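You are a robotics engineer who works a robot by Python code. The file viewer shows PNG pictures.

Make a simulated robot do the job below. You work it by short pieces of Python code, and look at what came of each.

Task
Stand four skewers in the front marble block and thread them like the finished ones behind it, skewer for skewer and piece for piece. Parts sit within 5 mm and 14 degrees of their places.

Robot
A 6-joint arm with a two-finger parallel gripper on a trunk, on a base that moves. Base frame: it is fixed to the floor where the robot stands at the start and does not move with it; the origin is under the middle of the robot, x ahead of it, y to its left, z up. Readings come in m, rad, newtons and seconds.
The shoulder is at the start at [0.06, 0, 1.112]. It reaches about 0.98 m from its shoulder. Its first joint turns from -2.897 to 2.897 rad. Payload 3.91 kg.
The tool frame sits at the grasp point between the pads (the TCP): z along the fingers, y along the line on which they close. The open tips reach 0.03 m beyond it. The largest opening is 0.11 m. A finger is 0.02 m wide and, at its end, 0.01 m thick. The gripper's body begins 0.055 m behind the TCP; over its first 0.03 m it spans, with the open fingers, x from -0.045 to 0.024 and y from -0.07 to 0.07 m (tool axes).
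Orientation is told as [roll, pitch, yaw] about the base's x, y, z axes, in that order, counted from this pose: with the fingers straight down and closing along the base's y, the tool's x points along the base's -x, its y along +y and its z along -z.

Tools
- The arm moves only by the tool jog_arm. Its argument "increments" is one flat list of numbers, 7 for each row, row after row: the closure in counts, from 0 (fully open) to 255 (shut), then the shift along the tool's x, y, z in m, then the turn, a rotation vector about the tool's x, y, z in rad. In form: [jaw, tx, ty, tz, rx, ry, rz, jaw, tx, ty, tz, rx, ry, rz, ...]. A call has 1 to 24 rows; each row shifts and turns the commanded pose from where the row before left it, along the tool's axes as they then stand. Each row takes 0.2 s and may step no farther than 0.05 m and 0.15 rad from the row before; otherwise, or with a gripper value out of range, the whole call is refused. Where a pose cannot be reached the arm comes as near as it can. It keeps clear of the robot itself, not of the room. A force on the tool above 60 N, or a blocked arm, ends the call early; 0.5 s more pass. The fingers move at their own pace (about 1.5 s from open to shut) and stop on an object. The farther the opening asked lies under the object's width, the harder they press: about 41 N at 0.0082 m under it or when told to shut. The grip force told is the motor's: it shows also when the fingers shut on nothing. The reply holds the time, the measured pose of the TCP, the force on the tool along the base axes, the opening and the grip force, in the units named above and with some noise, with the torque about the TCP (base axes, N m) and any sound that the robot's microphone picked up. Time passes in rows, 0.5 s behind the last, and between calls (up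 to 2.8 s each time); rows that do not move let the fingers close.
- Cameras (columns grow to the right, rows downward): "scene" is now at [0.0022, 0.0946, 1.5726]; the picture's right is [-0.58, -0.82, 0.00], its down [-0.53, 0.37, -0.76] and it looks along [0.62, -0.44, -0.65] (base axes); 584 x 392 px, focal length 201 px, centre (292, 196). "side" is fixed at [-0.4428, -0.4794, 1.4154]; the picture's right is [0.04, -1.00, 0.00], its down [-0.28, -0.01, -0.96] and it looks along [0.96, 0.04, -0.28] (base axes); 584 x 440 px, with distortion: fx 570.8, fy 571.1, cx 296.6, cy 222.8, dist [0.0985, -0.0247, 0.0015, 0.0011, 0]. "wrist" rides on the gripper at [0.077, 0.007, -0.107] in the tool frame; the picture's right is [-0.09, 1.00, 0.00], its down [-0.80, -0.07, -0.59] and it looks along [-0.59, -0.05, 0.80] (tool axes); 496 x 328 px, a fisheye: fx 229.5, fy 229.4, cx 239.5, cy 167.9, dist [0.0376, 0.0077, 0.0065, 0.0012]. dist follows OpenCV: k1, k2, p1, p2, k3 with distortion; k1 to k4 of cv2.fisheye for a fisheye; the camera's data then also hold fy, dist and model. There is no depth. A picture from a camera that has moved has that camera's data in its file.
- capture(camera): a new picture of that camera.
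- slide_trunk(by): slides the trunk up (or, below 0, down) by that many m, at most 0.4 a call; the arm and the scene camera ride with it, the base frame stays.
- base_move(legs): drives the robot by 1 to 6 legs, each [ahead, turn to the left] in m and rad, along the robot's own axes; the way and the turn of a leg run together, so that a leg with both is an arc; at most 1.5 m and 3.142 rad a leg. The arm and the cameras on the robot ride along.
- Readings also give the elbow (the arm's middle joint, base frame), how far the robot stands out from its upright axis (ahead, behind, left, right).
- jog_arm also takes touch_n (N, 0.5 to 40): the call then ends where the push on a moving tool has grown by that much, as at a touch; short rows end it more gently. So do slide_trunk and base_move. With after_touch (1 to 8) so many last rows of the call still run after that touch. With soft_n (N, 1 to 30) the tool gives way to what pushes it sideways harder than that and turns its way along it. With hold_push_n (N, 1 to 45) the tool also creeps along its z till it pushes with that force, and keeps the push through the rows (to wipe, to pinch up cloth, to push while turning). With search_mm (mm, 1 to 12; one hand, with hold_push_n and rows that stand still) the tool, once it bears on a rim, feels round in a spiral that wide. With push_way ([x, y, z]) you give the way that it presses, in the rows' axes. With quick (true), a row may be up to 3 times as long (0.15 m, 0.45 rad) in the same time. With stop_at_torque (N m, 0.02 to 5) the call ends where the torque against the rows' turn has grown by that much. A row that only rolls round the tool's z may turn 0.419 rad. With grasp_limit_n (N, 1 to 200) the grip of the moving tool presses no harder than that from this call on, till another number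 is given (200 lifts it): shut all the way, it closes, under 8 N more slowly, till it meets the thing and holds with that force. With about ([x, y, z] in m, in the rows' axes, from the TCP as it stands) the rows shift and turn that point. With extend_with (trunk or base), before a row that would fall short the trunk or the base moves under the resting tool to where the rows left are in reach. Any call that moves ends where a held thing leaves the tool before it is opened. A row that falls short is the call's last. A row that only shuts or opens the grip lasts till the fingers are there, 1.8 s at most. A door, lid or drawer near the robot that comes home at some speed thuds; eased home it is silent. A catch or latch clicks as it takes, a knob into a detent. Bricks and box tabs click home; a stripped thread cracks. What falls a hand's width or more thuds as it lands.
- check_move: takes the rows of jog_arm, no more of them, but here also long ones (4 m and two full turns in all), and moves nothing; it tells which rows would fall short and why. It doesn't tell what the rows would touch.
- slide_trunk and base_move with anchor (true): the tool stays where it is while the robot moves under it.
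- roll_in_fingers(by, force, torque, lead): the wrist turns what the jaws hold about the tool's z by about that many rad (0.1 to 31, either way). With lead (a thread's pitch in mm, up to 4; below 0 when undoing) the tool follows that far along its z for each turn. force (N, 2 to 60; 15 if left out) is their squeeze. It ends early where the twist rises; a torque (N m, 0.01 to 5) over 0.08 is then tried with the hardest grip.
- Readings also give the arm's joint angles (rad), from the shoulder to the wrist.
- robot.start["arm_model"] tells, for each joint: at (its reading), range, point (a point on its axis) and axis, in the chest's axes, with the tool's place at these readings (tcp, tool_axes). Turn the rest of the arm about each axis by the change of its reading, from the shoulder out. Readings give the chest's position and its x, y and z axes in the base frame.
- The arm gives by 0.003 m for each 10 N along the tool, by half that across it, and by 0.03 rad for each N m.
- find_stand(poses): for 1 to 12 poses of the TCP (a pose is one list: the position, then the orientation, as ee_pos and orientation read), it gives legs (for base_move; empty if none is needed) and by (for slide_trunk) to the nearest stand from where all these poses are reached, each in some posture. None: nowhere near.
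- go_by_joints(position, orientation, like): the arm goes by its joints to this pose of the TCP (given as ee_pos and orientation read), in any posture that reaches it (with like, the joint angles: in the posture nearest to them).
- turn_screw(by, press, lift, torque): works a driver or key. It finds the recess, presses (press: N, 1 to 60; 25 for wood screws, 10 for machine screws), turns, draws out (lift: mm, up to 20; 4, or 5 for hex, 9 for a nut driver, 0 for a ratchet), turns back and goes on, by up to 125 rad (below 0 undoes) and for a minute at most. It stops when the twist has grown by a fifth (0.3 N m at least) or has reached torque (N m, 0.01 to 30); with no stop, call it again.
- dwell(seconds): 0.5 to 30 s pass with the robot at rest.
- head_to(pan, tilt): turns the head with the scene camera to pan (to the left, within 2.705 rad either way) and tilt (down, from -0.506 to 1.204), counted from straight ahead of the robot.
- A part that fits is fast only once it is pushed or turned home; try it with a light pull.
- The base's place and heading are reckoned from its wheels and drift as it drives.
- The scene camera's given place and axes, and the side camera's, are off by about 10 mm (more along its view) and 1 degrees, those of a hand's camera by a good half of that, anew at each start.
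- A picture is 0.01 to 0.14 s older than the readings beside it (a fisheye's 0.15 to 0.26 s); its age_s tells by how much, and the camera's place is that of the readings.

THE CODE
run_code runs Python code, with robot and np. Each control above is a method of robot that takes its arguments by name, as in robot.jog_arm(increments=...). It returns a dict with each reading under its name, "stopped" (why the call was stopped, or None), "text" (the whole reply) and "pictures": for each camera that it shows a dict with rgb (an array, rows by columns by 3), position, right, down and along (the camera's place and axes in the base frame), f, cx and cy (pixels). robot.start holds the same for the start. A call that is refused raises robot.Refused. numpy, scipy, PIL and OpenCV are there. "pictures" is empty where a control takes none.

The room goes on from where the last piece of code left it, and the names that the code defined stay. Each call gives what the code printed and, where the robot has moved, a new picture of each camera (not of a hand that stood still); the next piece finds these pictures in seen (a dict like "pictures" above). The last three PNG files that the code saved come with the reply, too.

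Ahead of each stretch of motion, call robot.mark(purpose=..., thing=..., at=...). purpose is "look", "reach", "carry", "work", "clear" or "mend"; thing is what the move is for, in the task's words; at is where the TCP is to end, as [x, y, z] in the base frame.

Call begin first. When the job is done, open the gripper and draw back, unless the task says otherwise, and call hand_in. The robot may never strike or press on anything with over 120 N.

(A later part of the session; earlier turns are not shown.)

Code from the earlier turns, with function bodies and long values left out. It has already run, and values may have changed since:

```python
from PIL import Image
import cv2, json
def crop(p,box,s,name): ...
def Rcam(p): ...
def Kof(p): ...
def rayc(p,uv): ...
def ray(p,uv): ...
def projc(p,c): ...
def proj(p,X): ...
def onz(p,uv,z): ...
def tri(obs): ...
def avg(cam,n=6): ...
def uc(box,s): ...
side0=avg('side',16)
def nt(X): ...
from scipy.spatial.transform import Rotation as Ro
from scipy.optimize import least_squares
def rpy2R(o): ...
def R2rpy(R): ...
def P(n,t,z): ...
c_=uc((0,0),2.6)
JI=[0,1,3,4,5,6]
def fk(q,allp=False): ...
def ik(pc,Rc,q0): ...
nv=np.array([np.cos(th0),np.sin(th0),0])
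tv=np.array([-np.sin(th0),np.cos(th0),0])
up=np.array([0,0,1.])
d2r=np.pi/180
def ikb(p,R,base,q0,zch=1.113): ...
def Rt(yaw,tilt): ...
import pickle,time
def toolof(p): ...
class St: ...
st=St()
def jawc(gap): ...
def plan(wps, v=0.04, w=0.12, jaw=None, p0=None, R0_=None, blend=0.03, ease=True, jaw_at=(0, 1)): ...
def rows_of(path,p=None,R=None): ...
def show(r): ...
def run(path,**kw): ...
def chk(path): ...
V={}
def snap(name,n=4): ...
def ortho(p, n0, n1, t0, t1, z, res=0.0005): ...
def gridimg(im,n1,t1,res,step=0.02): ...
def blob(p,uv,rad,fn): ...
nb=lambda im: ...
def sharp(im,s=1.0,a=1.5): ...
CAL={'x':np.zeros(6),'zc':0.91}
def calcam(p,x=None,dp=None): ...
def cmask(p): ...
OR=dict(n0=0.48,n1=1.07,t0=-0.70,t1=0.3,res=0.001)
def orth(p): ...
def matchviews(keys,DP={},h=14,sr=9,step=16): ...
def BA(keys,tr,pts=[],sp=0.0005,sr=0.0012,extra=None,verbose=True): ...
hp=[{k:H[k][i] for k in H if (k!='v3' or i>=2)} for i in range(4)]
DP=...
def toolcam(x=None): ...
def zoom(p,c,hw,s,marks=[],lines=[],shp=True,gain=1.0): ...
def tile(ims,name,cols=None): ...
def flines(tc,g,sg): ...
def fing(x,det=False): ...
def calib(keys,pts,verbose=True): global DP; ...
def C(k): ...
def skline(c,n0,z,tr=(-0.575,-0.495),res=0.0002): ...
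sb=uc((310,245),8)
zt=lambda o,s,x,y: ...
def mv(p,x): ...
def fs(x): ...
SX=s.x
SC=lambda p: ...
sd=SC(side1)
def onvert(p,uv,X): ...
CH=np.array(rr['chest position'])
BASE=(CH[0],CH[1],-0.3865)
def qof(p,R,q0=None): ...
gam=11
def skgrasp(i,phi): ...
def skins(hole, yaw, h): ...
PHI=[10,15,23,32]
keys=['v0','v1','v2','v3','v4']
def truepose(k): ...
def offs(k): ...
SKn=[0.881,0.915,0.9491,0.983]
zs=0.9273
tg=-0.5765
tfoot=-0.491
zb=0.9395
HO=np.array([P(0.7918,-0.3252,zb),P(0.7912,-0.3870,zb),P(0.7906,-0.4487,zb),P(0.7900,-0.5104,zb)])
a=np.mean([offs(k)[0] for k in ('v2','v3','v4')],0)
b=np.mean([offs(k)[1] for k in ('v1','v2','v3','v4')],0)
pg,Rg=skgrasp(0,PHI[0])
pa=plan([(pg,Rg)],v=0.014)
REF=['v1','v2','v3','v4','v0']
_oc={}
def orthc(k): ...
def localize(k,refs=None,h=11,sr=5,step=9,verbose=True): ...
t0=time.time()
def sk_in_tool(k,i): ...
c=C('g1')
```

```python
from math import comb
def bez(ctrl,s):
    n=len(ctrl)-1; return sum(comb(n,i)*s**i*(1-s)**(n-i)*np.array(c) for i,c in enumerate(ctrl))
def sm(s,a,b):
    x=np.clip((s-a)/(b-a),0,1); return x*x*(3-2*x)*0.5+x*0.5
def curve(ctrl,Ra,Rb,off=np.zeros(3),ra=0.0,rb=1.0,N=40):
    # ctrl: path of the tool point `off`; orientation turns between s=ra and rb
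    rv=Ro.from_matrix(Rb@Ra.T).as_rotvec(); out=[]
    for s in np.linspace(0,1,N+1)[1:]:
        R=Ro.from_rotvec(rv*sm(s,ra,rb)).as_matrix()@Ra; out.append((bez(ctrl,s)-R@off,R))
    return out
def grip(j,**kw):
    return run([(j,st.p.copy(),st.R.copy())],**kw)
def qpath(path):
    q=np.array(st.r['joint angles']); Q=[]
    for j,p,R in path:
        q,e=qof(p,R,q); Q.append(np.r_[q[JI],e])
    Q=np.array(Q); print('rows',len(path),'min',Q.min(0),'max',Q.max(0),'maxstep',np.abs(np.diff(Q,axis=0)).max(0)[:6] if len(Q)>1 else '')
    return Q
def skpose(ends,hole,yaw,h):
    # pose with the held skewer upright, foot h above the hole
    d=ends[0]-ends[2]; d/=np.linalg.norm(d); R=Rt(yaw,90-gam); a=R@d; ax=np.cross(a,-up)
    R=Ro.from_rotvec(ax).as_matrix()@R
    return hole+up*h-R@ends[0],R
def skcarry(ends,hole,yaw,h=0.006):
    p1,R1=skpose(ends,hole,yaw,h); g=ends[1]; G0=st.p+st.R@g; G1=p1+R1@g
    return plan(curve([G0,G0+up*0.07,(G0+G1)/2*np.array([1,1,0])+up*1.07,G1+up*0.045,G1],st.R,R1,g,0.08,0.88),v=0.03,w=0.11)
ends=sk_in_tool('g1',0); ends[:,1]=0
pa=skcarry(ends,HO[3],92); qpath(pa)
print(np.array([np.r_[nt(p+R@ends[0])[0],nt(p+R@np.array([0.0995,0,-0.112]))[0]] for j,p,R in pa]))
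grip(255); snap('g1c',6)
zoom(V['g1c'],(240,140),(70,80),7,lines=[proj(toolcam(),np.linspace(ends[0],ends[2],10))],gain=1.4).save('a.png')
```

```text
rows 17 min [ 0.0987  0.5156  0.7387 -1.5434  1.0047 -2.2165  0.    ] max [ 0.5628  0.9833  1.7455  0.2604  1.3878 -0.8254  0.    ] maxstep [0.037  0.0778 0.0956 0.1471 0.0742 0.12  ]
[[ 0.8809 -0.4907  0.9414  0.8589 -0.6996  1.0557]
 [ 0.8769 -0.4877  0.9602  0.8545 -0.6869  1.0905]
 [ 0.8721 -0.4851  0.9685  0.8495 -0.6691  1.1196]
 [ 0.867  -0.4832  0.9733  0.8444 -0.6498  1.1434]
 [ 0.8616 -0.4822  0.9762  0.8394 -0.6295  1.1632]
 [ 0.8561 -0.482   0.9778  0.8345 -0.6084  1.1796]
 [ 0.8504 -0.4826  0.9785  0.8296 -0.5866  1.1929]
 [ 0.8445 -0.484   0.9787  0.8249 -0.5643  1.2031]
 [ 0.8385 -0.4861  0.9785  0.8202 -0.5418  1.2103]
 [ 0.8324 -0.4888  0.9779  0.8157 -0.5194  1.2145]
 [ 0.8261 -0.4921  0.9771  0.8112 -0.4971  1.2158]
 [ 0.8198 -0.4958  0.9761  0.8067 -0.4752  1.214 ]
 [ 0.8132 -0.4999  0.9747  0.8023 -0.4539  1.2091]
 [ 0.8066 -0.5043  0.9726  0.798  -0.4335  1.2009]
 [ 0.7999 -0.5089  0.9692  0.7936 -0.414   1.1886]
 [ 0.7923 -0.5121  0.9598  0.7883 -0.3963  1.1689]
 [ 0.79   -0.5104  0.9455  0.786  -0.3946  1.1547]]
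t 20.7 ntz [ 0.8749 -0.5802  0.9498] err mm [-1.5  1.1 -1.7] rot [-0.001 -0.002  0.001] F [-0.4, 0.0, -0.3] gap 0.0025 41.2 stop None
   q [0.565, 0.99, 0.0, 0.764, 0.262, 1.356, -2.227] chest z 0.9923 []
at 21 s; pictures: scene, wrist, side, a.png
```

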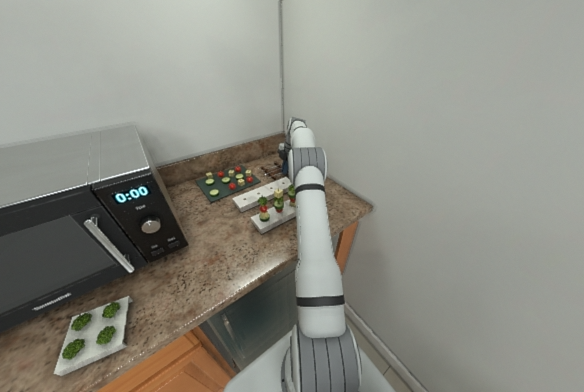

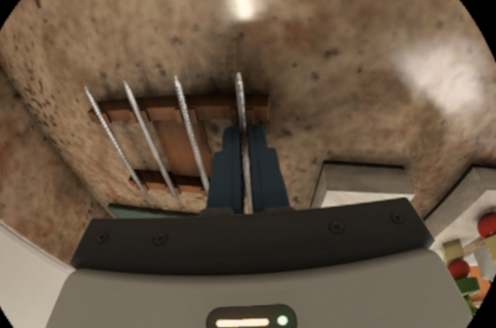

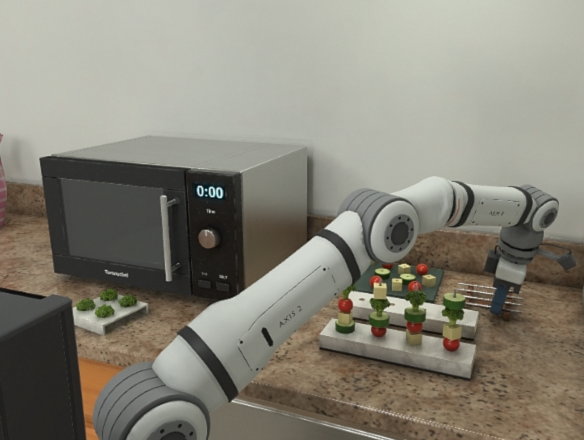

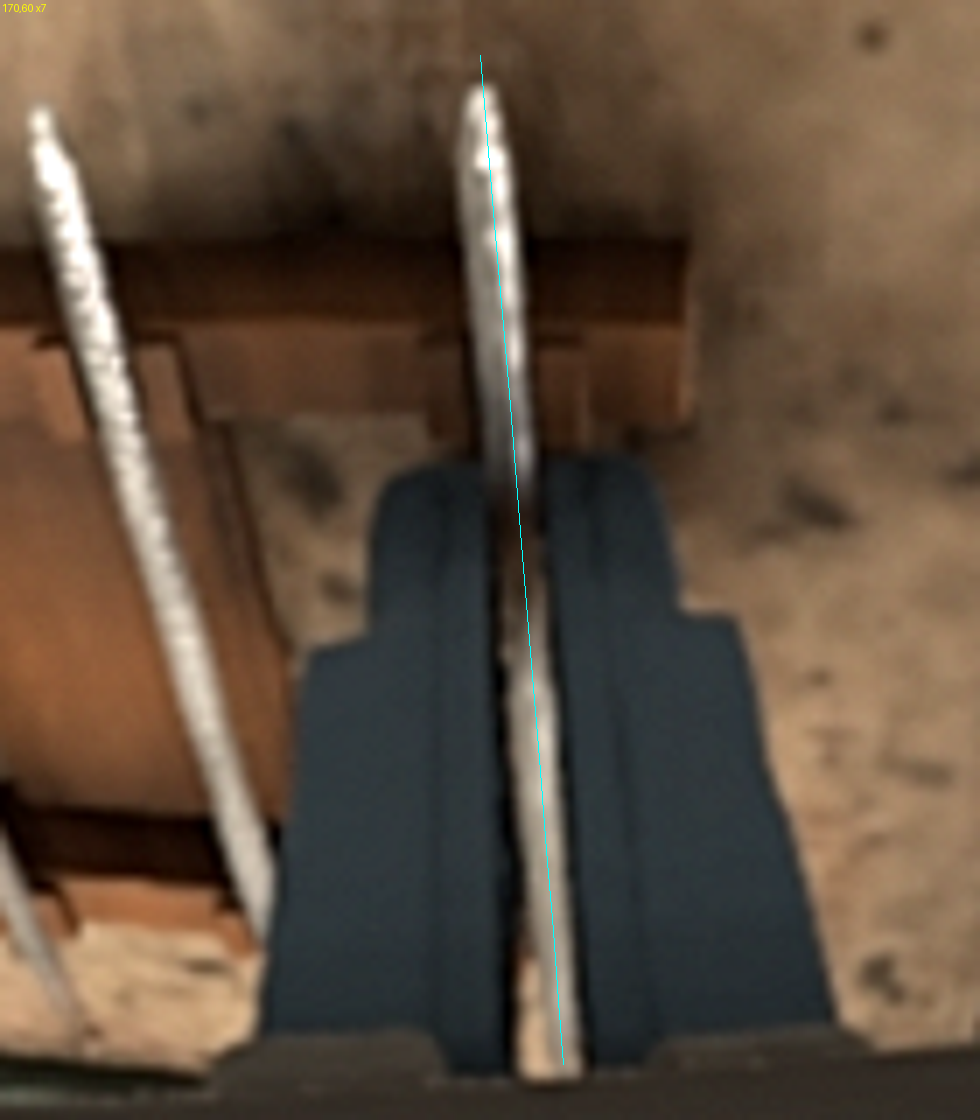

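```python
localize('g1c')
for k in ('g1','g1c'):
    p,R=toolof(V[k]); print(k,nt(p)[0],R2rpy(R),V[k]['age_s']); p,R=truepose(k); print('   true',nt(p)[0],R2rpy(R))
print(sk_in_tool('g1c',0)*1e3)
A=[robot.capture(camera='wrist')['pictures']['wrist']['rgb'].astype(np.float32) for _ in range(4)]
for a in A: print(a.mean((0,1)), cv2.phaseCorrelate(A[0][20:120,280:380,1].copy(),a[20:120,280:380,1].copy()), cv2.phaseCorrelate(V['g1']['rgb'][20:120,280:380,1].astype(np.float32),a[20:120,280:380,1].copy()))
Image.fromarray(np.clip(128+3*(V['g1c']['rgb'].astype(int)-V['g1']['rgb']),0,255).astype(np.uint8)).resize((1240,820)).save('a.png')
```

```text
g1c n 196 res px 0.10 dp [ 1.5 -0.6 -0.3] [ 1.5  0.1 -1.4] sd [0.04 0.04 0.04] | true-cmd [-0.1 -0.2 -1.4] [ 0.7 -1.1  0.3]
g1 [ 0.8747 -0.5807  0.9508] [-0.1791 -0.188   1.2425] 0.198
   true [ 0.8766 -0.581   0.952 ] [-0.1785 -0.1898  1.2409]
g1c [ 0.8749 -0.5808  0.9504] [-0.1789 -0.1882  1.2424] 0.196
   true [ 0.8763 -0.5815  0.9501] [-0.1788 -0.1897  1.2409]
[[-84.3903  -0.3636  40.0908]
 [ -0.4696  -0.3579  23.7151]
 [ 48.116   -0.3546  14.2344]]
[99.6846 83.7733 67.3923] ((-7.105427357601002e-15, -7.105427357601002e-15), 0.9999999999980902) ((-0.014521927026514447, 1.2044153164427271), 0.6330472801208497)
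[102.0252  85.7905  69.0725] ((0.007831834540830585, -0.04145928107561048), 1.0443270008087158) ((0.006165980177009089, 1.1097312339624992), 0.6499739170074463)
[92.4725 77.5798 62.2469] ((-0.025372171737082283, -0.032341616102328885), 1.0221833717346192) ((-0.04185569606973161, 1.0248384828291748), 0.638530266571045)
[94.2641 79.1133 63.5184] ((-0.05243028168864328, 0.004931364968605578), 1.0137770592689515) ((0.004626280096452717, 1.1222127481439585), 0.642753239440918)
at 21 s; pictures: a.png
```

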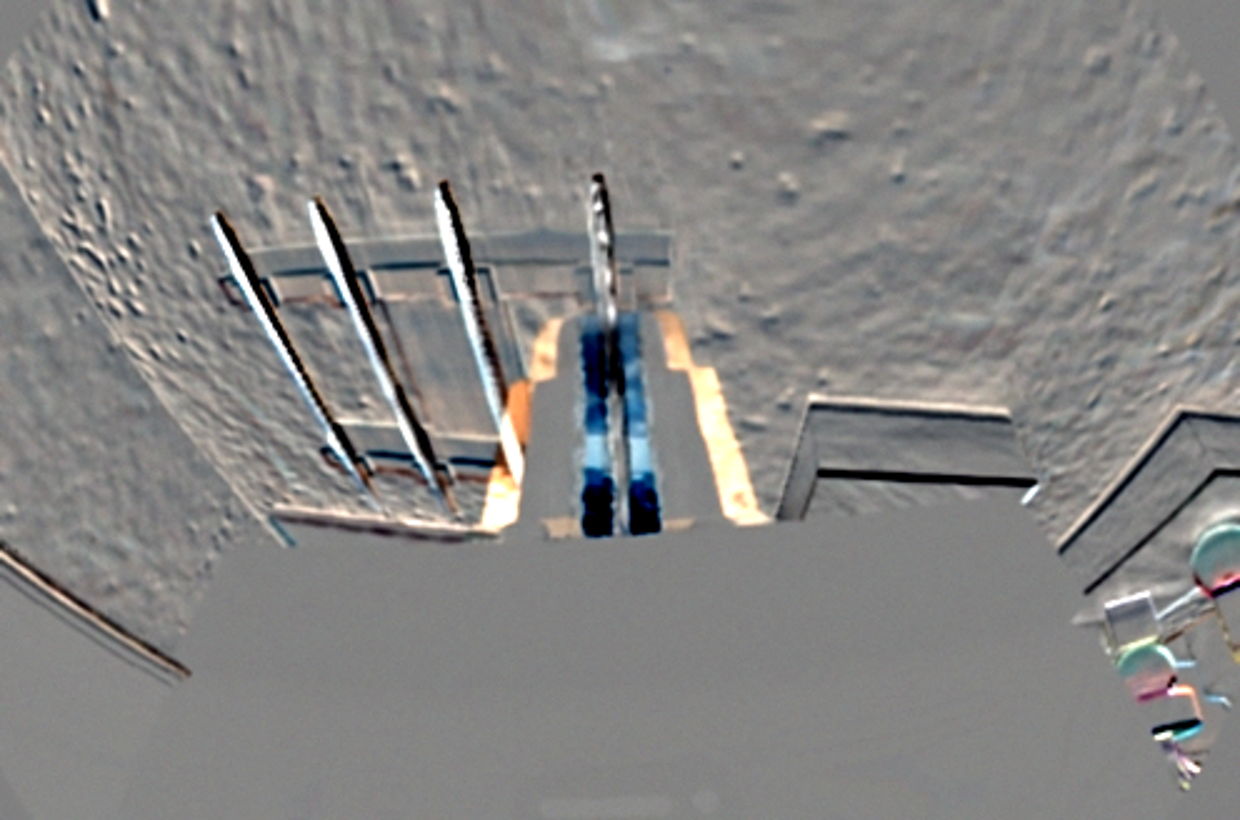

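```python
ends=sk_in_tool('g1c',0); ends[:,1]=0
def still(path,n=2): return path+[path[-1]]*n
robot.mark(purpose='carry',thing='skewer',at=list(skpose(ends,HO[3],92,-0.023)[0]))
pa=still(skcarry(ends,HO[3],92,0.010))
run(pa); snap('i1',8); sideI1=avg('side',8)
localize('i1')
p,R=truepose('i1'); E=p+ends@R.T; print(nt(E),nt(HO[3]))
zoom(V['i1'],(245,140),(70,80),7,lines=[proj(toolcam(),np.linspace(ends[0],ends[2],10))],gain=1.2).save('a.png')
zoom(sideI1,(400,265),(95,85),7,marks=proj(sd,E)).save('b.png')
```

```text
t 24.6 ntz [ 0.7884 -0.4882  1.0388] err mm [-0.8 -1.  -1.2] rot [-0.001  0.002  0.001] F [-0.5, 0.4, 0.6] gap 0.0025 41.0 stop None
   q [0.103, 0.583, 0.0, 1.744, -1.546, 1.316, -0.836] chest z 0.9923 []
i1 n 349 res px 0.04 dp [ 0.2  0.1 -0.9] [ 1.8 -3.   3.3] sd [0.13 0.11 0.14] | true-cmd [ 0.9  0.9 -1.3] [-0.8 -1.5  5.8]
[[ 0.7912 -0.5096  0.9483]
 [ 0.7911 -0.5095  1.0338]
 [ 0.791  -0.5094  1.0833]] [[ 0.79   -0.5104  0.9395]]
at 25 s; pictures: scene, wrist, side, a.png, b.png
```

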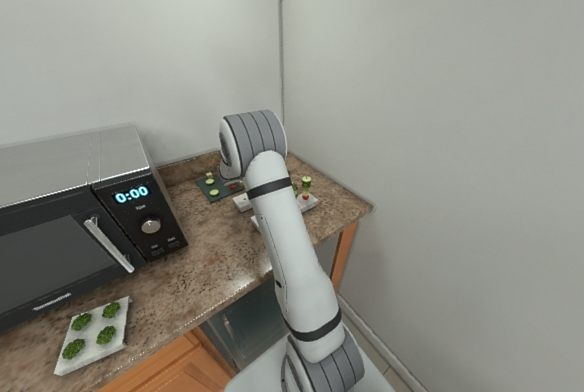

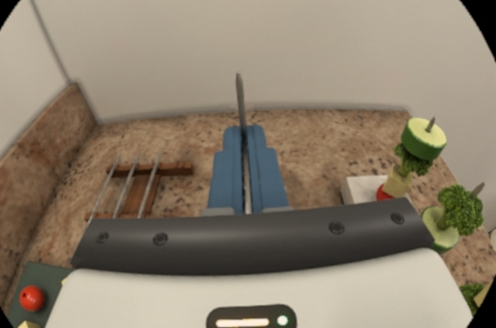

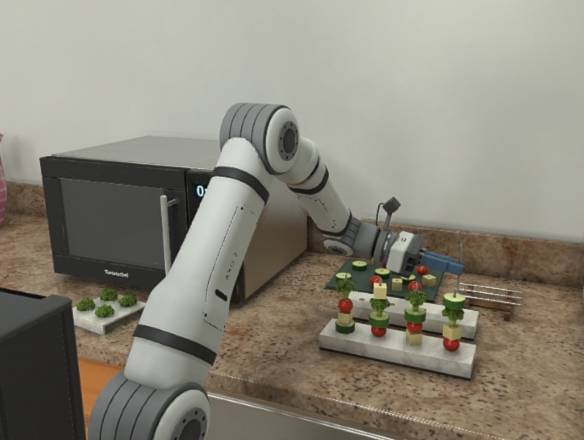

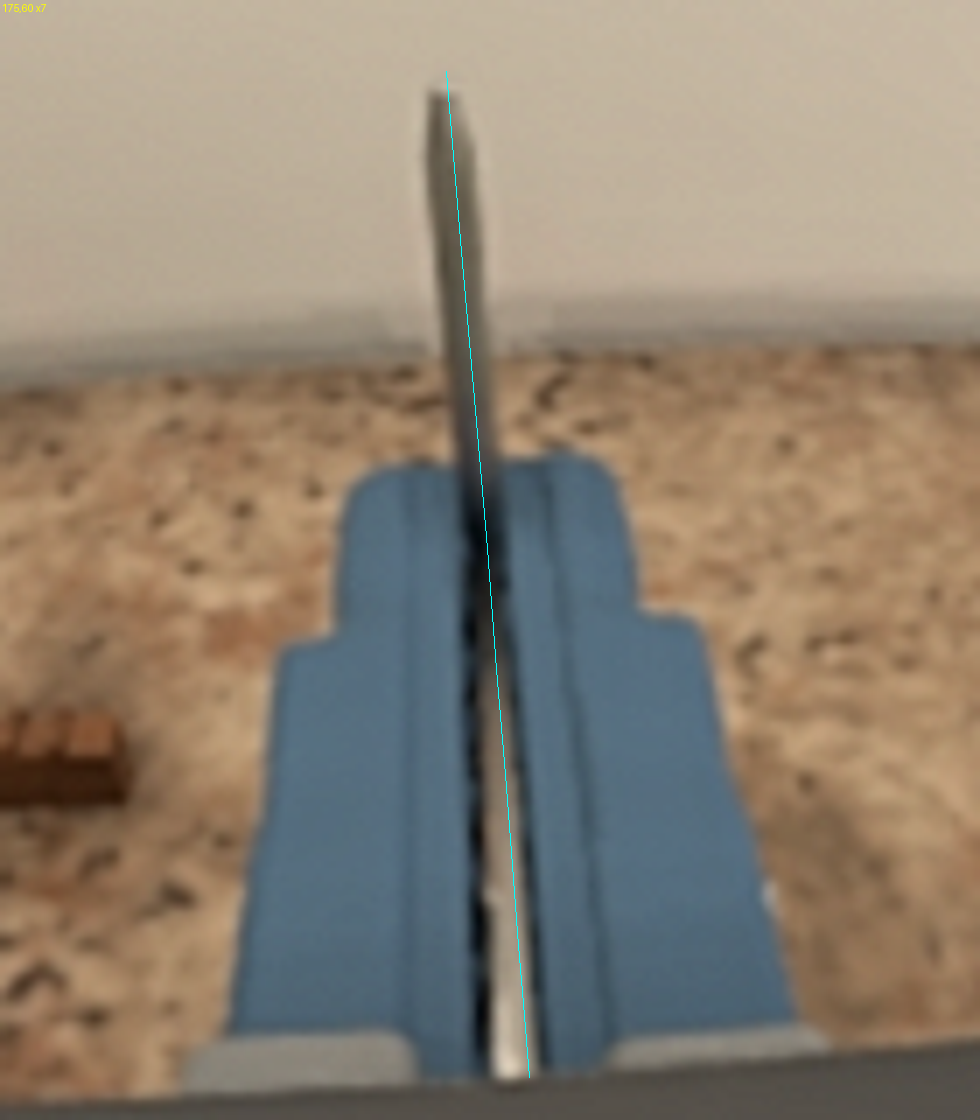

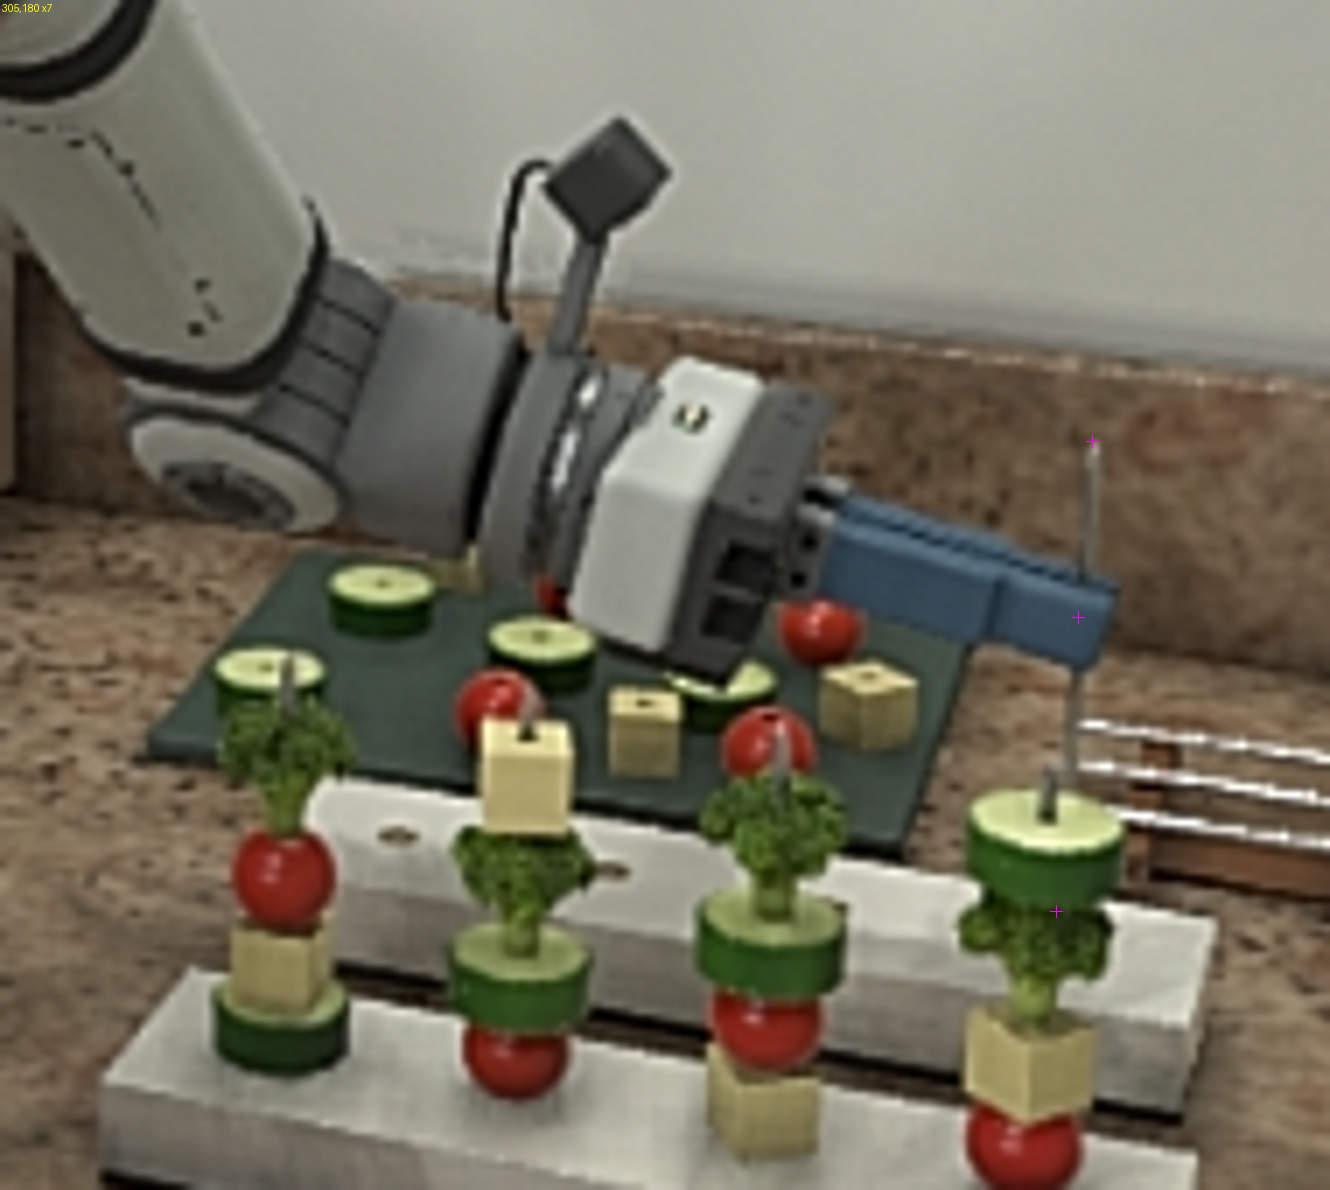

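```python
LAG={'v1':'v0','v2':'v1','v3':'v2','v4':'v3','g1':'v4'}
def lagdir(k):
    a,Ra=toolof(V[LAG[k]]); b,Rb=toolof(V[k]); d=np.r_[a-b,Ro.from_matrix(Ra@Rb.T).as_rotvec()]
    return d/np.linalg.norm(d*np.r_[1,1,1,.3,.3,.3])
def BA2(keys,tr,pts=[],sp=0.0004,sr=0.0012,verbose=True,maxp=60):
    pairs={}
    for ref,ob in tr:
        for k in ob:
            if k!=ref: pairs.setdefault((ref,k),[]).append(np.r_[ob[ref],ob[k]])
    pairs={k:np.array(v)[np.unique(np.linspace(0,len(v)-1,min(len(v),maxp)).astype(int))] for k,v in pairs.items() if len(v)>=3}
    lk=[k for k in keys if k in LAG]; LD={k:lagdir(k) for k in lk}; n=len(keys)
    def dps(x):
        return {k:x[7+6*i:13+6*i]+(LD[k]*x[7+6*n+lk.index(k)] if k in LAG else 0) for i,k in enumerate(keys)}
    def f(x,det=False):
        D=dps(x); Cc={k:calcam(V[k],x[:6],D[k]) for k in keys}; r=[]
        for (a,b),m in pairs.items():
            e=(proj(Cc[b],onz(Cc[a],m[:,:2],x[6]))-m[:,2:]).ravel()/0.2
            r.append(np.sign(e)*np.sqrt(2*np.log1p(e**2/2)))
        if det: print('match med px',np.median(np.abs(np.concatenate(r)))*0.2*1.48)
        for ob in pts:
            X,_=tri([(Cc[k],u) for k,u in ob.items()]); e=np.concatenate([proj(Cc[k],X)[0]-u for k,u in ob.items()])
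            if det: print(nt(X)[0],np.round(e,2))
            r.append(e/0.2)
        r+= [x[:3]/0.006,x[3:6]/0.012,(x[7:7+6*n].reshape(-1,6)/np.r_[[sp]*3,[sr]*3]).ravel(),(x[7+6*n:]-0.002)/0.003,fing(x,det)]
        return np.concatenate(r)
    x0=np.r_[CAL['x'],CAL['zc'],np.concatenate([DP.get(k,np.zeros(6)) for k in keys]),np.zeros(len(lk))]
    s=least_squares(f,x0,x_scale=0.001,max_nfev=15); x=s.x
    sdv=np.sqrt(np.diag(np.linalg.inv(s.jac.T@s.jac)))
    CAL['x']=x[:6]; CAL['zc']=x[6]; DP.update(dps(x))
    if verbose:
        f(x,True); print('HE',x[:7],'sd',sdv[:7]); print('lag',x[7+6*n:]*1e3)
        for i,k in enumerate(keys): print(k,np.round(nt(x[7+6*i:10+6*i])[0]*1e3,1),np.round(nt(x[10+6*i:13+6*i])[0]*1e3,1))
    return x
t0=time.time()
keys=['v0','v1','v2','v3','v4','g1c','i1']
tr=matchviews(keys,DP,h=12,sr=5,step=12); x=BA2(keys,tr,hp); print(time.time()-t0)
```

```text
match med px 0.06485792460749784
[ 0.7915 -0.3249  0.9404] [-0.03  0.01  0.06 -0.06  0.02  0.02]
[ 0.791  -0.3866  0.9401] [-0.    0.05 -0.05  0.06 -0.05 -0.05]
[ 0.7902 -0.4483  0.94  ] [-0.03  0.02 -0.04  0.05 -0.01 -0.04  0.08 -0.01]
[ 0.7895 -0.5097  0.9403] [-0.    0.   -0.08 -0.03  0.08 -0.01  0.17 -0.09]

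finger [-0.0005  0.0003 -0.0014] [-0.03 -0.54 -0.12 -0.13  0.16  0.04  0.04 -0.12 -0.06  0.27 -0.32 -0.06 -0.25  0.11 -0.69]
HE [-0.0036 -0.0062  0.0058 -0.0069  0.0131  0.0009  0.9095] sd [0.0002 0.0001 0.0003 0.0006 0.0006 0.0007 0.0003]
lag [ 0.9902 -0.9046  0.3912  0.6512]
v0 [0.4 0.3 0.8] [-0.2  0.1  0.9]
v1 [-1.   0.2 -1.2] [1.4 3.  1.2]
v2 [ 0.6  0.  -0.1] [-1.8  0.9 -0.9]
v3 [-0.4 -0.2 -0.2] [0.8 0.7 0.3]
v4 [-0.4 -0.2  1.3] [ 0.1 -0.6 -0. ]
g1c [ 1.  -0.2 -0.1] [ 1.1  0.5 -1.5]
i1 [-0.2  0.1 -0.4] [ 1.3 -1.6  1.8]
12.351511240005493
at 25 s; pictures: none, as the robot has not moved
```

```python
_oc.clear()
zb=0.9402
HO=np.array([P(0.7915,-0.3249,zb),P(0.7909,-0.3866,zb),P(0.7902,-0.4483,zb),P(0.7895,-0.5098,zb)])
for n0 in (0.881,0.9145,0.948,0.982):
    out=np.array([[skline(C(k),n0,z,(-0.61,-0.505))[1] for z in (0.926,0.93)] for k in ('v2','v3')]); d=out[0]-out[1]; z=0.926-d[0]/(d[1]-d[0])*0.004
    print(z,skline(C('v3'),n0,0.928,(-0.61,-0.505)))
print(nt(onz(C('v3'),[zt((130,25),9,997,1054),zt((130,25),9,394,1101),zt((130,25),9,126,1125)],0.928)))
# side camera: counter grain + a few raised points
V['side']=side0
def sidecal():
    global SX,sd
    ch2=tri([(C('v1'),zt((240,54),14,767-504,243)),(C('v2'),zt((248,25),14,1268-1008,245)),(C('v0'),zt((17,130),14,724-504,776-504))])[0]
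    cu4=tri([(C('v1'),zt((192,0),14,258,240)),(C('v0'),zt((0,132),14,42,838-504))])[0]
    chA=tri([(C('v2'),blob(V['v2'],c_(265,470),2.5,nb)),(C('v3'),blob(V['v3'],(60+332/3.5-.5,727/3.5-.5),4.5,nb))])[0]
    print(nt([ch2,cu4,chA]))
    pts=[(HO[0],blob(side0,sb(415,434),4,nb)),(chA,sb(952,252)),(ch2,sb(562,320)),(cu4,sb(1157,418))]
    c=mv(side0,SX); z=CAL['zc']; o,uv=ortho(c,OR['n0'],OR['n1'],OR['t0'],OR['t1'],z,OR['res'])
    g=np.log(o[...,1].astype(np.float32)+10); g=cv2.GaussianBlur(g,(0,0),1.2)-cv2.GaussianBlur(g,(0,0),6)
    ok=(uv[...,0]>2)&(uv[...,0]<581)&(uv[...,1]<437); h,sr=16,6; e=h+sr+1; M=[]
    for y in range(e,g.shape[0]-e,14):
        for x in range(e,g.shape[1]-e,14):
            if not ok[y-e:y+e,x-e:x+e].all(): continue
            vs=[r for r in ('v2','v1','v0','v3') if orthc(r)[1][y-h:y+h+1,x-h:x+h+1].mean()>0.97]
            if not vs: continue
            T=cv2.GaussianBlur(orthc(vs[0])[0],(1,9),0,sigmaY=1.5)[y-h:y+h+1,x-h:x+h+1]
            cc=cv2.matchTemplate(g[y-h-sr:y+h+sr+1,x-h-sr:x+h+sr+1],T,cv2.TM_CCOEFF_NORMED); j,i=np.unravel_index(cc.argmax(),cc.shape)
            if cc[j,i]<0.7 or min(i,j)==0 or max(i,j)==2*sr: continue
            dx=0.5*(cc[j,i-1]-cc[j,i+1])/(cc[j,i-1]-2*cc[j,i]+cc[j,i+1]); dy=0.5*(cc[j-1,i]-cc[j+1,i])/(cc[j-1,i]-2*cc[j,i]+cc[j+1,i])
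            M.append((P(OR['n1']-y*OR['res'],OR['t1']-x*OR['res'],z),proj(c,P(OR['n1']-(y+j-sr+dy)*OR['res'],OR['t1']-(x+i-sr+dx)*OR['res'],z))[0]))
    A=np.array([a for a,b in M+pts]); B=np.array([b for a,b in M+pts])
    s=least_squares(lambda x:np.r_[((proj(mv(side0,x),A)-B)/0.3).ravel(),x[:3]/0.03,x[3:]/0.04],SX,x_scale=0.01,loss='soft_l1'); SX=s.x; sd=mv(side0,SX)
    print(len(M),SX,np.median(np.abs(s.fun[:-6]))*0.3,np.round(s.fun[-14:-6]*0.3,2))
sidecal()
```

```text
0.9281341409575139 [0.0081 0.8805]
0.9281353625529664 [0.0096 0.9142]
0.9278077696827836 [0.0119 0.9482]
0.9277570778711199 [0.01  0.982]
[[ 0.8809 -0.4897  0.928 ]
 [ 0.9488 -0.4904  0.928 ]
 [ 0.9822 -0.4909  0.928 ]]
[[ 0.6518 -0.3937  1.0372]
 [ 0.6499 -0.5167  1.0378]
 [ 0.9654 -0.4305  0.9412]]
596 [-0.006   0.      0.0045 -0.0002  0.0069  0.0054] 0.06600944537288456 [ 0.22 -0.3   0.54 -0.04  0.06 -0.6  -0.5  -1.71]
at 25 s; pictures: none, as the robot has not moved
```

```python
SKn=[0.8805,0.9143,0.9483,0.9821]; zs=0.928; TF=[-0.490,-0.4902,-0.4905,-0.4908]; tfoot=TF[0]; tg=-0.5755
dsk=(0.01*nv+tv); dsk/=np.linalg.norm(dsk)
def sk_in_tool(k,i):
    p,R=truepose(k); ends=np.array([P(SKn[i]+0.01*(t+0.55),t,zs) for t in (TF[i],tg,TF[i]-0.135)]); return (ends-p)@R
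ends=sk_in_tool('g1c',0); print(ends*1e3); ends[:,1]=0
def sideline(img,E,ss,bgimg=None,hw=4):
    # lateral offset (mm, + = to the picture's right) of a thin rod against its predicted line
    out=[]; f=img['rgb'].astype(np.float32); 
    for s0,s1 in ss:
        X=np.array([E[0]+(E[-1]-E[0])*s for s in np.linspace(s0,s1,15)]); uv=proj(sd,X).astype(np.float32)
        du=np.arange(-hw,hw+.01,0.25,dtype=np.float32); mx=uv[:,0:1]+du; my=uv[:,1:2]+0*du
        pr=cv2.remap(f,mx,my,cv2.INTER_CUBIC).mean(0); g=pr[:,2]/pr[:,0]
        if bgimg is not None:
            pb=cv2.remap(bgimg['rgb'].astype(np.float32),mx,my,cv2.INTER_CUBIC).mean(0); g=g-pb[:,2]/pb[:,0]
        g=g-np.median(np.r_[g[:5],g[-5:]]); w=np.clip(g-0.25*g.max(),0,None)
        out.append(((w*du).sum()/w.sum()*np.linalg.norm(X[7]-sd['position'])/571*1e3,g.max()))
    return np.round(out,2)
p,R=truepose('i1'); E=p+ends@R.T; print(nt(E),nt(HO[3]))
print(sideline(sideI1,E,[(0.28,0.38),(0.38,0.48),(0.74,0.84),(0.84,0.95)],side0))
def wristline(k,ends,ss,hw=5,mode='lum'):
    tc=toolcam(); f=V[k]['rgb'].astype(np.float32); out=[]
    for s0,s1 in ss:
        X=np.array([ends[0]+(ends[-1]-ends[0])*s for s in np.linspace(s0,s1,9)]); uv=proj(tc,X).astype(np.float32)
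        du=np.arange(-hw,hw+.01,0.5,dtype=np.float32); pr=cv2.remap(f,uv[:,0:1]+du,uv[:,1:2]+0*du,cv2.INTER_CUBIC).mean(0)
        print((s0,s1),np.round(pr[:,0]).astype(int))
wristline('i1',ends,[(0.03,0.1),(0.1,0.2),(0.8,0.85),(0.87,0.92)],7)
wristline('g1c',ends,[(0.03,0.1),(0.1,0.2)],7)
zoom(V['i1'],(247,200),(16,16),24,lines=[proj(toolcam(),np.linspace(ends[0],ends[2],10))],marks=proj(C('i1'),HO[3]),shp=False).save('a.png')
```

```text
[[-85.0619  -0.5274  39.6982]
 [ -1.1364  -0.4334  23.3435]
 [ 47.4521  -0.379   13.875 ]]
[[ 0.7906 -0.5091  0.9481]
 [ 0.7906 -0.509   1.0336]
 [ 0.7906 -0.5089  1.0831]] [[ 0.7895 -0.5098  0.9402]]
[[-1.14  0.04]
 [ 0.2   0.05]
 [-1.62  0.12]
 [-0.08  0.15]]
(0.03, 0.1) [ 33  35  45  67  92 120 140 155 159 159 155 148 142 132 121 104  87  67  54  48  50  54  58  60  60  60  60  59  59]
(0.1, 0.2) [ 36  30  30  39  58  81 105 123 136 140 141 140 138 134 123 107  86  67  53  49  51  57  61  63  64  63  63  63  62]
(0.8, 0.85) [123 125 126 127 125 120 110  98  87  79  75  74  75  76  77  80  83  88  94 101 109 116 121 125 127 127 127 126 126]
(0.87, 0.92) [158 158 158 157 152 143 127 109  94  84  80  80  81  82  83  85  88  92  99 110 123 138 149 155 158 159 159 159 158]
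(0.03, 0.1) [ 38  61  83 106 121 134 138 139 135 128 121 115 113 112 113 111 105  93  79  59  43  28  22  19  21  22  22  23  23]
(0.1, 0.2) [ 17  29  47  67  88 104 116 121 121 117 114 113 115 118 121 121 113 100  81  60  40  27  21  22  24  26  27  27  27]
at 25 s; pictures: a.png
```

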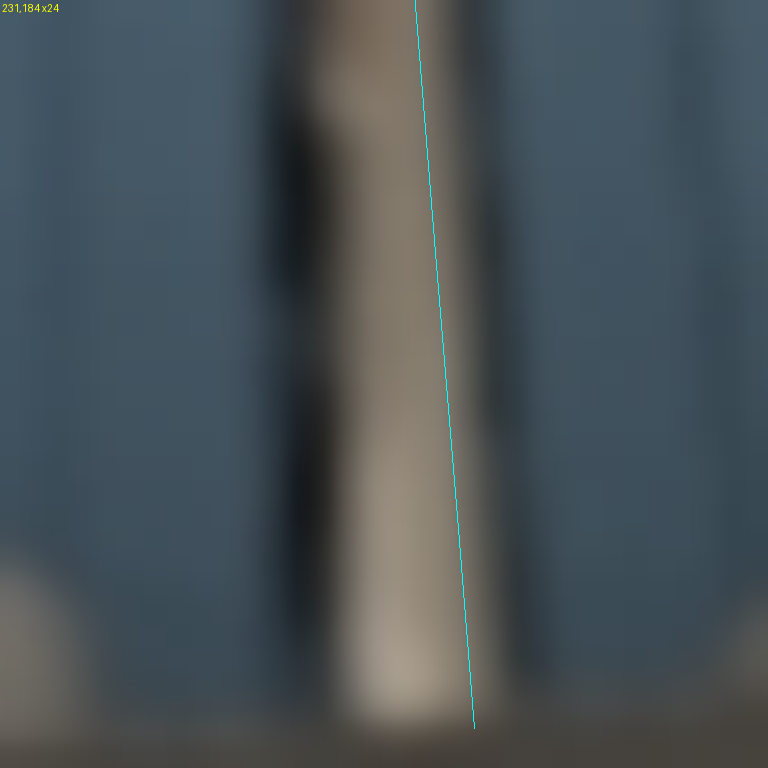

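```python
ends[:,1]=-0.0003; E=p+ends@R.T
sideI1=avg('side',16)
L=proj(sd,np.linspace(E[0],E[2],10))
a=sideI1['rgb'].astype(float); b=side0['rgb'].astype(float); b*=a[300:340,500:580].mean((0,1))/b[300:340,500:580].mean((0,1))
df=np.clip(128+3*(a-b),0,255).astype(np.uint8)
tile([zoom(sideI1,(459,268),(10,30),18,shp=False,gain=1.4),zoom(sideI1,(459,268),(10,30),18,lines=[L],shp=False,gain=1.4),zoom(df,(459,268),(10,30),18,shp=False),zoom(df,(459,268),(10,30),18,lines=[L],shp=False)],'a.png')
```

```text
at 25 s; pictures: a.png
```

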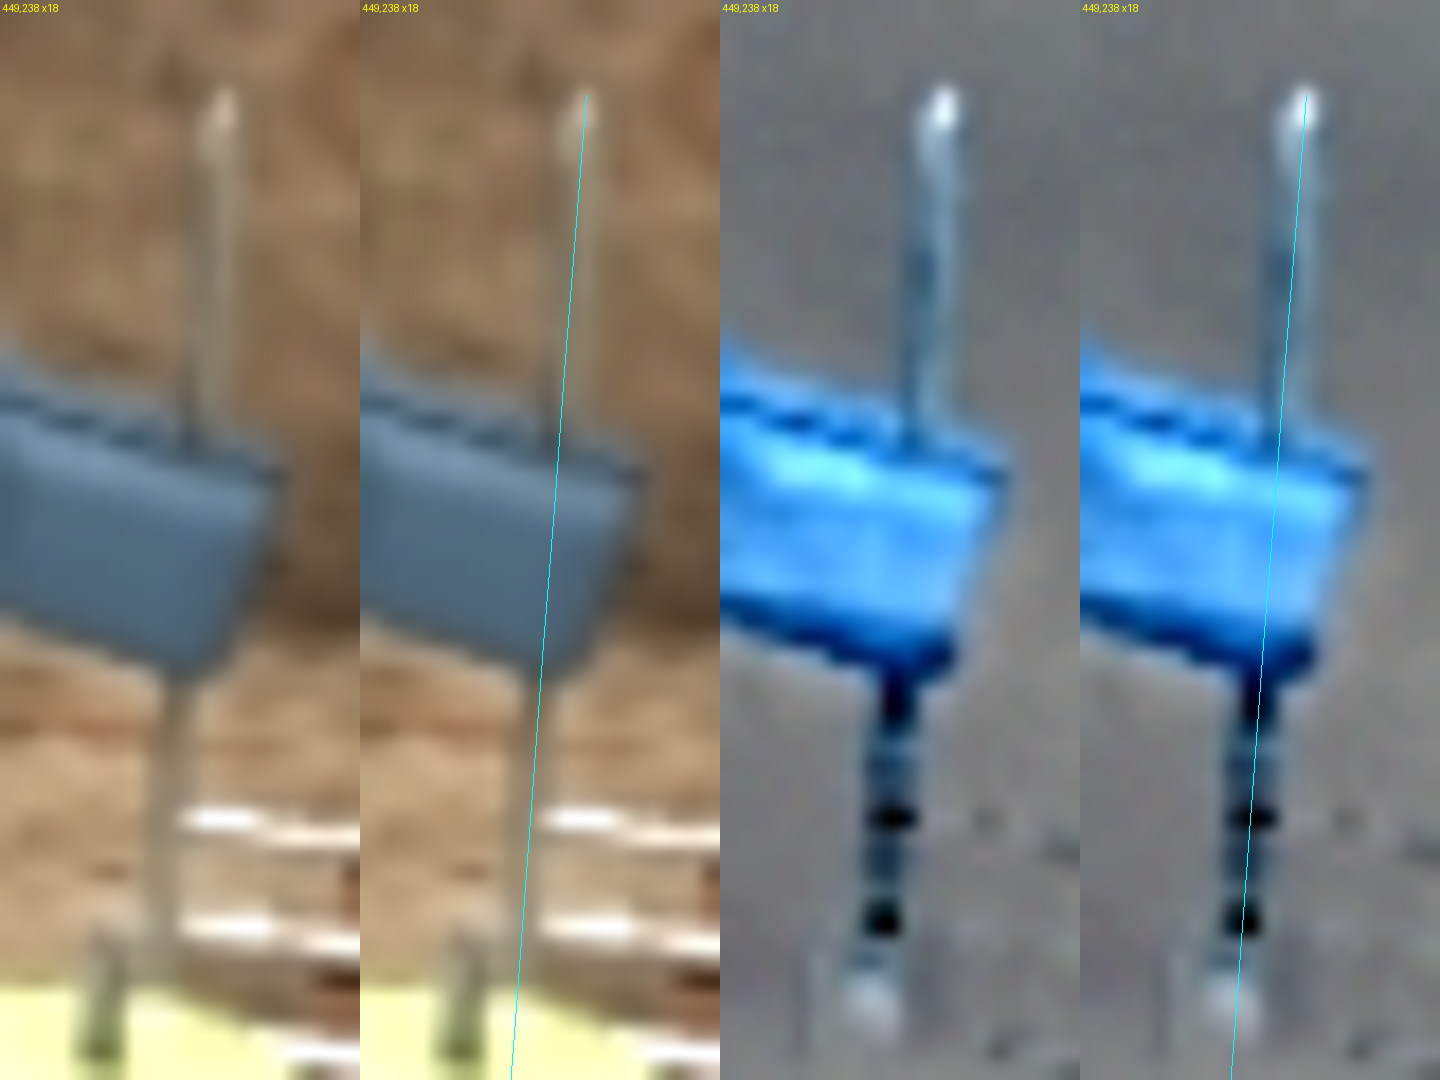

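```python
def descend(corr,steps,dR=None,**kw):
    path=[]; p=st.p+corr; R=st.R if dR is None else dR@st.R
    for s in steps:
        p=p-up*s; path.append((st.jaw,p.copy(),R))
    return run(path,**kw)
corr=HO[3]-E[0]-0.0003*tv; corr[2]=0; print(nt(corr)); z_foot0=E[0][2]; z_cmd0=st.p[2]; z_meas0=st.r['ee_pos'][2]
r=descend(corr,[0.002,0.002,0.002,0.002,0.002,0.002,0.003,0.003,0.003,0.003,0.003,0.002]+[0.001]*7,touch_n=5)
print('depth',(zb-(z_foot0+r['ee_pos'][2]-z_meas0))*1e3, r['moment'])
```

```text
[[-0.0014 -0.001   0.    ]]
t 29.4 ntz [ 0.7867 -0.4879  1.005 ] err mm [-1.   0.4  1. ] rot [-0.006 -0.002  0.003] F [-1.1, -0.5, 1.7] gap 0.0025 40.9 stop stopped in row 19: the force on the tool changed by as much as was asked; the commanded pose now lies on the row's line, as far along as the tool got
   q [0.106, 0.635, 0.0, 1.768, -1.573, 1.316, -0.752] chest z 0.9922 []
clock: 29.4
ee_pos: [0.5681, -0.7309, 1.005]
orientation: [-0.012, 1.384, 1.242]
wrist_force: [-1.1, -0.5, 1.7]
moment: [-0.01, -0.02, 0.01]
finger_gap: 0.0025
grasp_force: 40.9
joint angles: [0.106, 0.635, 0.0, 1.768, -1.573, 1.316, -0.752]
elbow: [0.3859, -0.4095, 1.2905]
joints allow a turn about the tool's z of: [3.665, -2.094]
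trunk travel left (down, up): [-0.417, 0.193]
robot x, y, heading: [0.0975, -0.2583, -0.392]
stands out: [0.668, 0.26, 0.263, 0.29]
chest position: [0.0951, -0.2606, 0.9922]
chest axes: [[0.9264, -0.3766, -0.0001], [0.3766, 0.9264, -0.0001], [0.0001, 0.0, 1.0]]
head pan, tilt: [-0.614, 0.707]
stopped in row 19: the force on the tool changed by as much as was asked; the commanded pose now lies on the row's line, as far along as the tool got
depth 25.893842618072483 [-0.01, -0.02, 0.01]
at 29 s; pictures: scene, wrist, side
```

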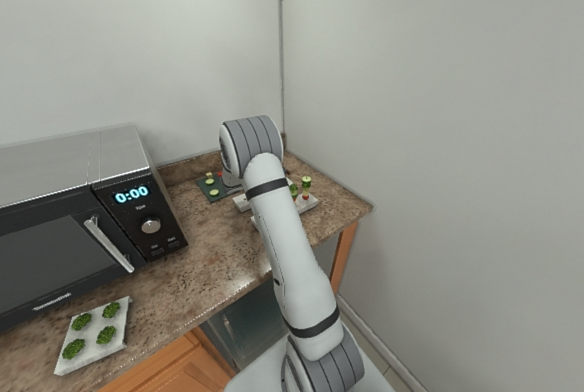

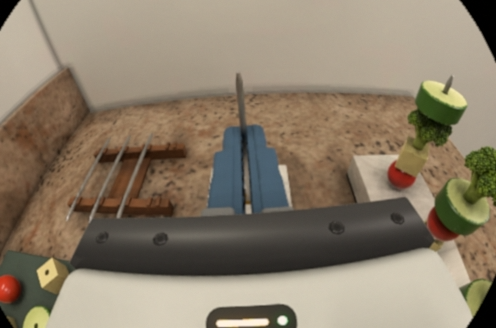

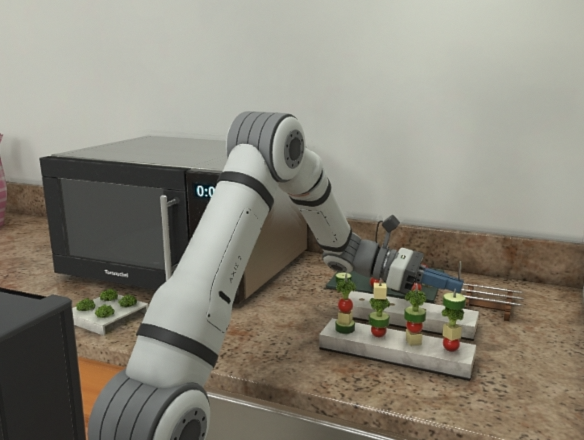

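```python
cp,cR,_=st.log[-1]
sh=-(0.0011*nv+0.0008*up)
st.p=np.r_[cp[:2]+sh[:2],1.005]; st.R=cR.copy()
def run(path,**kw):
    for i in range(0,len(path),24):
        seg=path[i:i+24]; p0,R0_=st.p.copy(),st.R.copy()
        r=robot.jog_arm(increments=rows_of(seg),**kw)
        st.jaw,st.p,st.R=seg[-1]; st.r=r
        if r['stopped']:
            print('STOP:',r['stopped']); pm=np.array(r['ee_pos'])
            if "row's line" in r['stopped']:
                pts=[p0]+[s[1] for s in seg]; Rs=[R0_]+[s[2] for s in seg]; best=None
                for a in range(len(seg)):
                    d=pts[a+1]-pts[a]; u=np.clip((pm-pts[a])@d/max(d@d,1e-12),0,1); x=pts[a]+u*d
                    if best is None or np.linalg.norm(x-pm)<best[0]: best=(np.linalg.norm(x-pm),x,Rs[a+1])
                st.p,st.R=best[1],best[2]
            else: print(r['text']); st.p=pm; st.R=rpy2R(r['orientation'])
        st.log.append((st.p.copy(),st.R.copy(),{k:v for k,v in r.items() if k!='pictures'}))
        show(r)
        if r['stopped']: break
    return r
def hboxes(g):
    B=[('body',(-0.045,-0.07,-0.10),(0.024,0.07,-0.055)),('cam',(0.058,-0.024,-0.132),(0.102,0.026,-0.09)),('stalk',(0.02,-0.01,-0.135),(0.07,0.01,-0.105))]
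    for s in (-1,1):
        for nm,w,t,z0,z1 in (('tip',0.01,0.0098,0.005,0.0295),('shank',0.0105,0.016,-0.045,0.007),('carrier',0.016,0.022,-0.055,-0.04)):
            ys=sorted([s*g/2,s*(g/2+t)]); B.append((nm,(-w,ys[0],z0),(w,ys[1],z1)))
    return B
def boxd(X,lo,hi):
    d=np.maximum(np.array(lo)-X,X-np.array(hi)); return np.linalg.norm(np.maximum(d,0),axis=1)+np.minimum(d.max(1),0)
def segd(X,a,b):
    d=b-a; u=np.clip((X-a)@d/(d@d),0,1); return np.linalg.norm(X-a-u[:,None]*d,axis=1)
def vline(X,z0,z1,r,step=0.003): return np.array([[X[0],X[1],z,r] for z in np.linspace(z0,z1,max(2,int((z1-z0)/step)+1))])
def slab(n0,n1,t0,t1,z,step=0.005): return np.array([np.r_[P(n,t,z),0] for n in np.arange(n0,n1+1e-6,step) for t in np.arange(t0,t1+1e-6,step)])
OBS={}
for i,t in enumerate((-0.332,-0.3937,-0.4553,-0.5168)):
    X=P(0.652,t,0); OBS['fin%d'%i]=np.r_[vline(X,zb,1.03,0.02),vline(X,1.03,1.051,0.002)]
OBS['block']=slab(0.755,0.826,-0.548,-0.288,zb); OBS['fblock']=slab(0.615,0.688,-0.556,-0.296,zb)
OBS['mw']=np.array([np.r_[P(n,-0.085,z),0] for n in np.arange(0.712,1.09,0.01) for z in np.arange(0.92,1.2,0.01)]+[np.r_[P(0.712,t,z),0] for t in np.arange(-0.085,0.41,0.01) for z in np.arange(0.92,1.2,0.01)]+[np.r_[P(0.675,0.045,z),0.008] for z in np.arange(0.96,1.16,0.01)]+[np.r_[P(0.70,-0.025,1.065),0.028]])
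OBS['splash']=np.array([np.r_[P(1.095,t,z),0] for t in np.arange(-0.74,-0.09,0.005) for z in np.arange(0.91,1.0,0.005)])
OBS['pieces']=slab(0.89,1.07,-0.445,-0.22,0.942,0.01)
def clear(path,skip=(),sub=2,arm=True,top=5,start=True):
    best={}; prev=(st.jaw,st.p,st.R); q=np.array(st.r['joint angles']); Rb=Ro.from_euler('z',BASE[2]).as_matrix()
    names=[k for k in OBS if k not in skip]; A=np.concatenate([OBS[k] for k in names]); idx=np.concatenate([[i]*len(OBS[k]) for i,k in enumerate(names)])
    def upd(key,d,row):
        if key not in best or d<best[key][0]: best[key]=(d,row)
    for n_,(j,p1,R1) in enumerate(path):
        for u in np.linspace(0,1,sub+1)[1:]:
            p=prev[1]+(p1-prev[1])*u; R=Ro.from_rotvec(Ro.from_matrix(R1@prev[2].T).as_rotvec()*u).as_matrix()@prev[2]; g=0.11*(1-j/255) if j<250 else getattr(st,'gap',0.003)
            X=(A[:,:3]-p)@R; ds=[]
            for nm,lo,hi in hboxes(g):
                ds.append((nm,boxd(X,lo,hi)-A[:,3]))
                cs=nt(np.array([[a,b,c] for a in (lo[0],hi[0]) for b in (lo[1],hi[1]) for c in (lo[2],hi[2])])@R.T+p)
                upd((nm,'counter'),cs[:,2].min()-CAL['zc'],n_); upd((nm,'wall'),cs[:,1].min()+0.741,n_); upd((nm,'backwall'),1.112-cs[:,0].max(),n_)
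            ds.append(('wrist',np.minimum(segd(X,np.array([0,0,-0.125]),np.array([0,0,-0.205]))-0.046,np.linalg.norm(X-[0,0,-0.205],axis=1)-0.065)-A[:,3]))
            if arm and u==1:
                q,e=qof(p,R,q); pts=fk(q,True)[2]; ds.append(('forearm',segd(A[:,:3],Rb@pts[4]+CH,Rb@pts[5]+CH)-0.052-A[:,3]))
                if e>1e-3: print('row',n_,'out of reach',e)
            for nm,d in ds:
                for i,k in enumerate(names): upd((nm,k),d[idx==i].min(),n_)
        prev=(j,p1,R1)
    print('clear:',', '.join('%s/%s %.1f@%d'%(k[0],k[1],v[0]*1e3,v[1]) for k,v in sorted(best.items(),key=lambda a:a[1][0])[:top]))
    return min(v[0] for v in best.values())
OBS['sk3']=vline(HO[3],zb,1.051,0.002)
PHI=[10,16,24,33]; z0s=0.0245
def skgrasp(i,phi):
    G=P(SKn[i]+0.01*(tg+0.55),tg,zs); R=Ro.from_rotvec(-phi*d2r*dsk).as_matrix()@Rt(90-0.57,-gam)
    return G-z0s*R[:,2],R
def sknext(i,jaw,back=0.03):
    pg,Rg=skgrasp(i,PHI[i]); g=np.array([0,0,z0s]); G0=st.p+st.R@g; G1=pg+Rg@g-back*Rg[:,2]
    zb_=-st.R[:,2]
    c=[G0,G0+zb_*0.05,G0+zb_*0.03+up*0.10+nv*0.06,G1+up*0.17+tv*0.03,G1-Rg[:,2]*0.05,G1]
    return plan(curve(c,st.R,Rg,g,0.12,0.9),v=0.03,w=0.11,jaw=jaw)
st.jaw=jawc(0.014); pa=sknext(1,jawc(0.012)); qpath(pa); clear(pa,top=8); st.jaw=255
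```

```text
rows 18 min [ 0.066   0.5227  0.6464 -1.5444  1.0396 -2.2377  0.    ] max [ 0.5696  1.0084  1.7635  0.3218  1.3895 -0.7701  0.    ] maxstep [0.0426 0.0793 0.085  0.1475 0.0716 0.1246]
clear: tip/sk3 4.0@0, shank/sk3 17.9@0, cam/wall 28.9@16, body/block 34.2@0, tip/counter 35.9@17, body/sk3 37.7@15, wrist/block 42.4@0, body/fin1 42.4@0
at 29 s; pictures: none, as the robot has not moved
```

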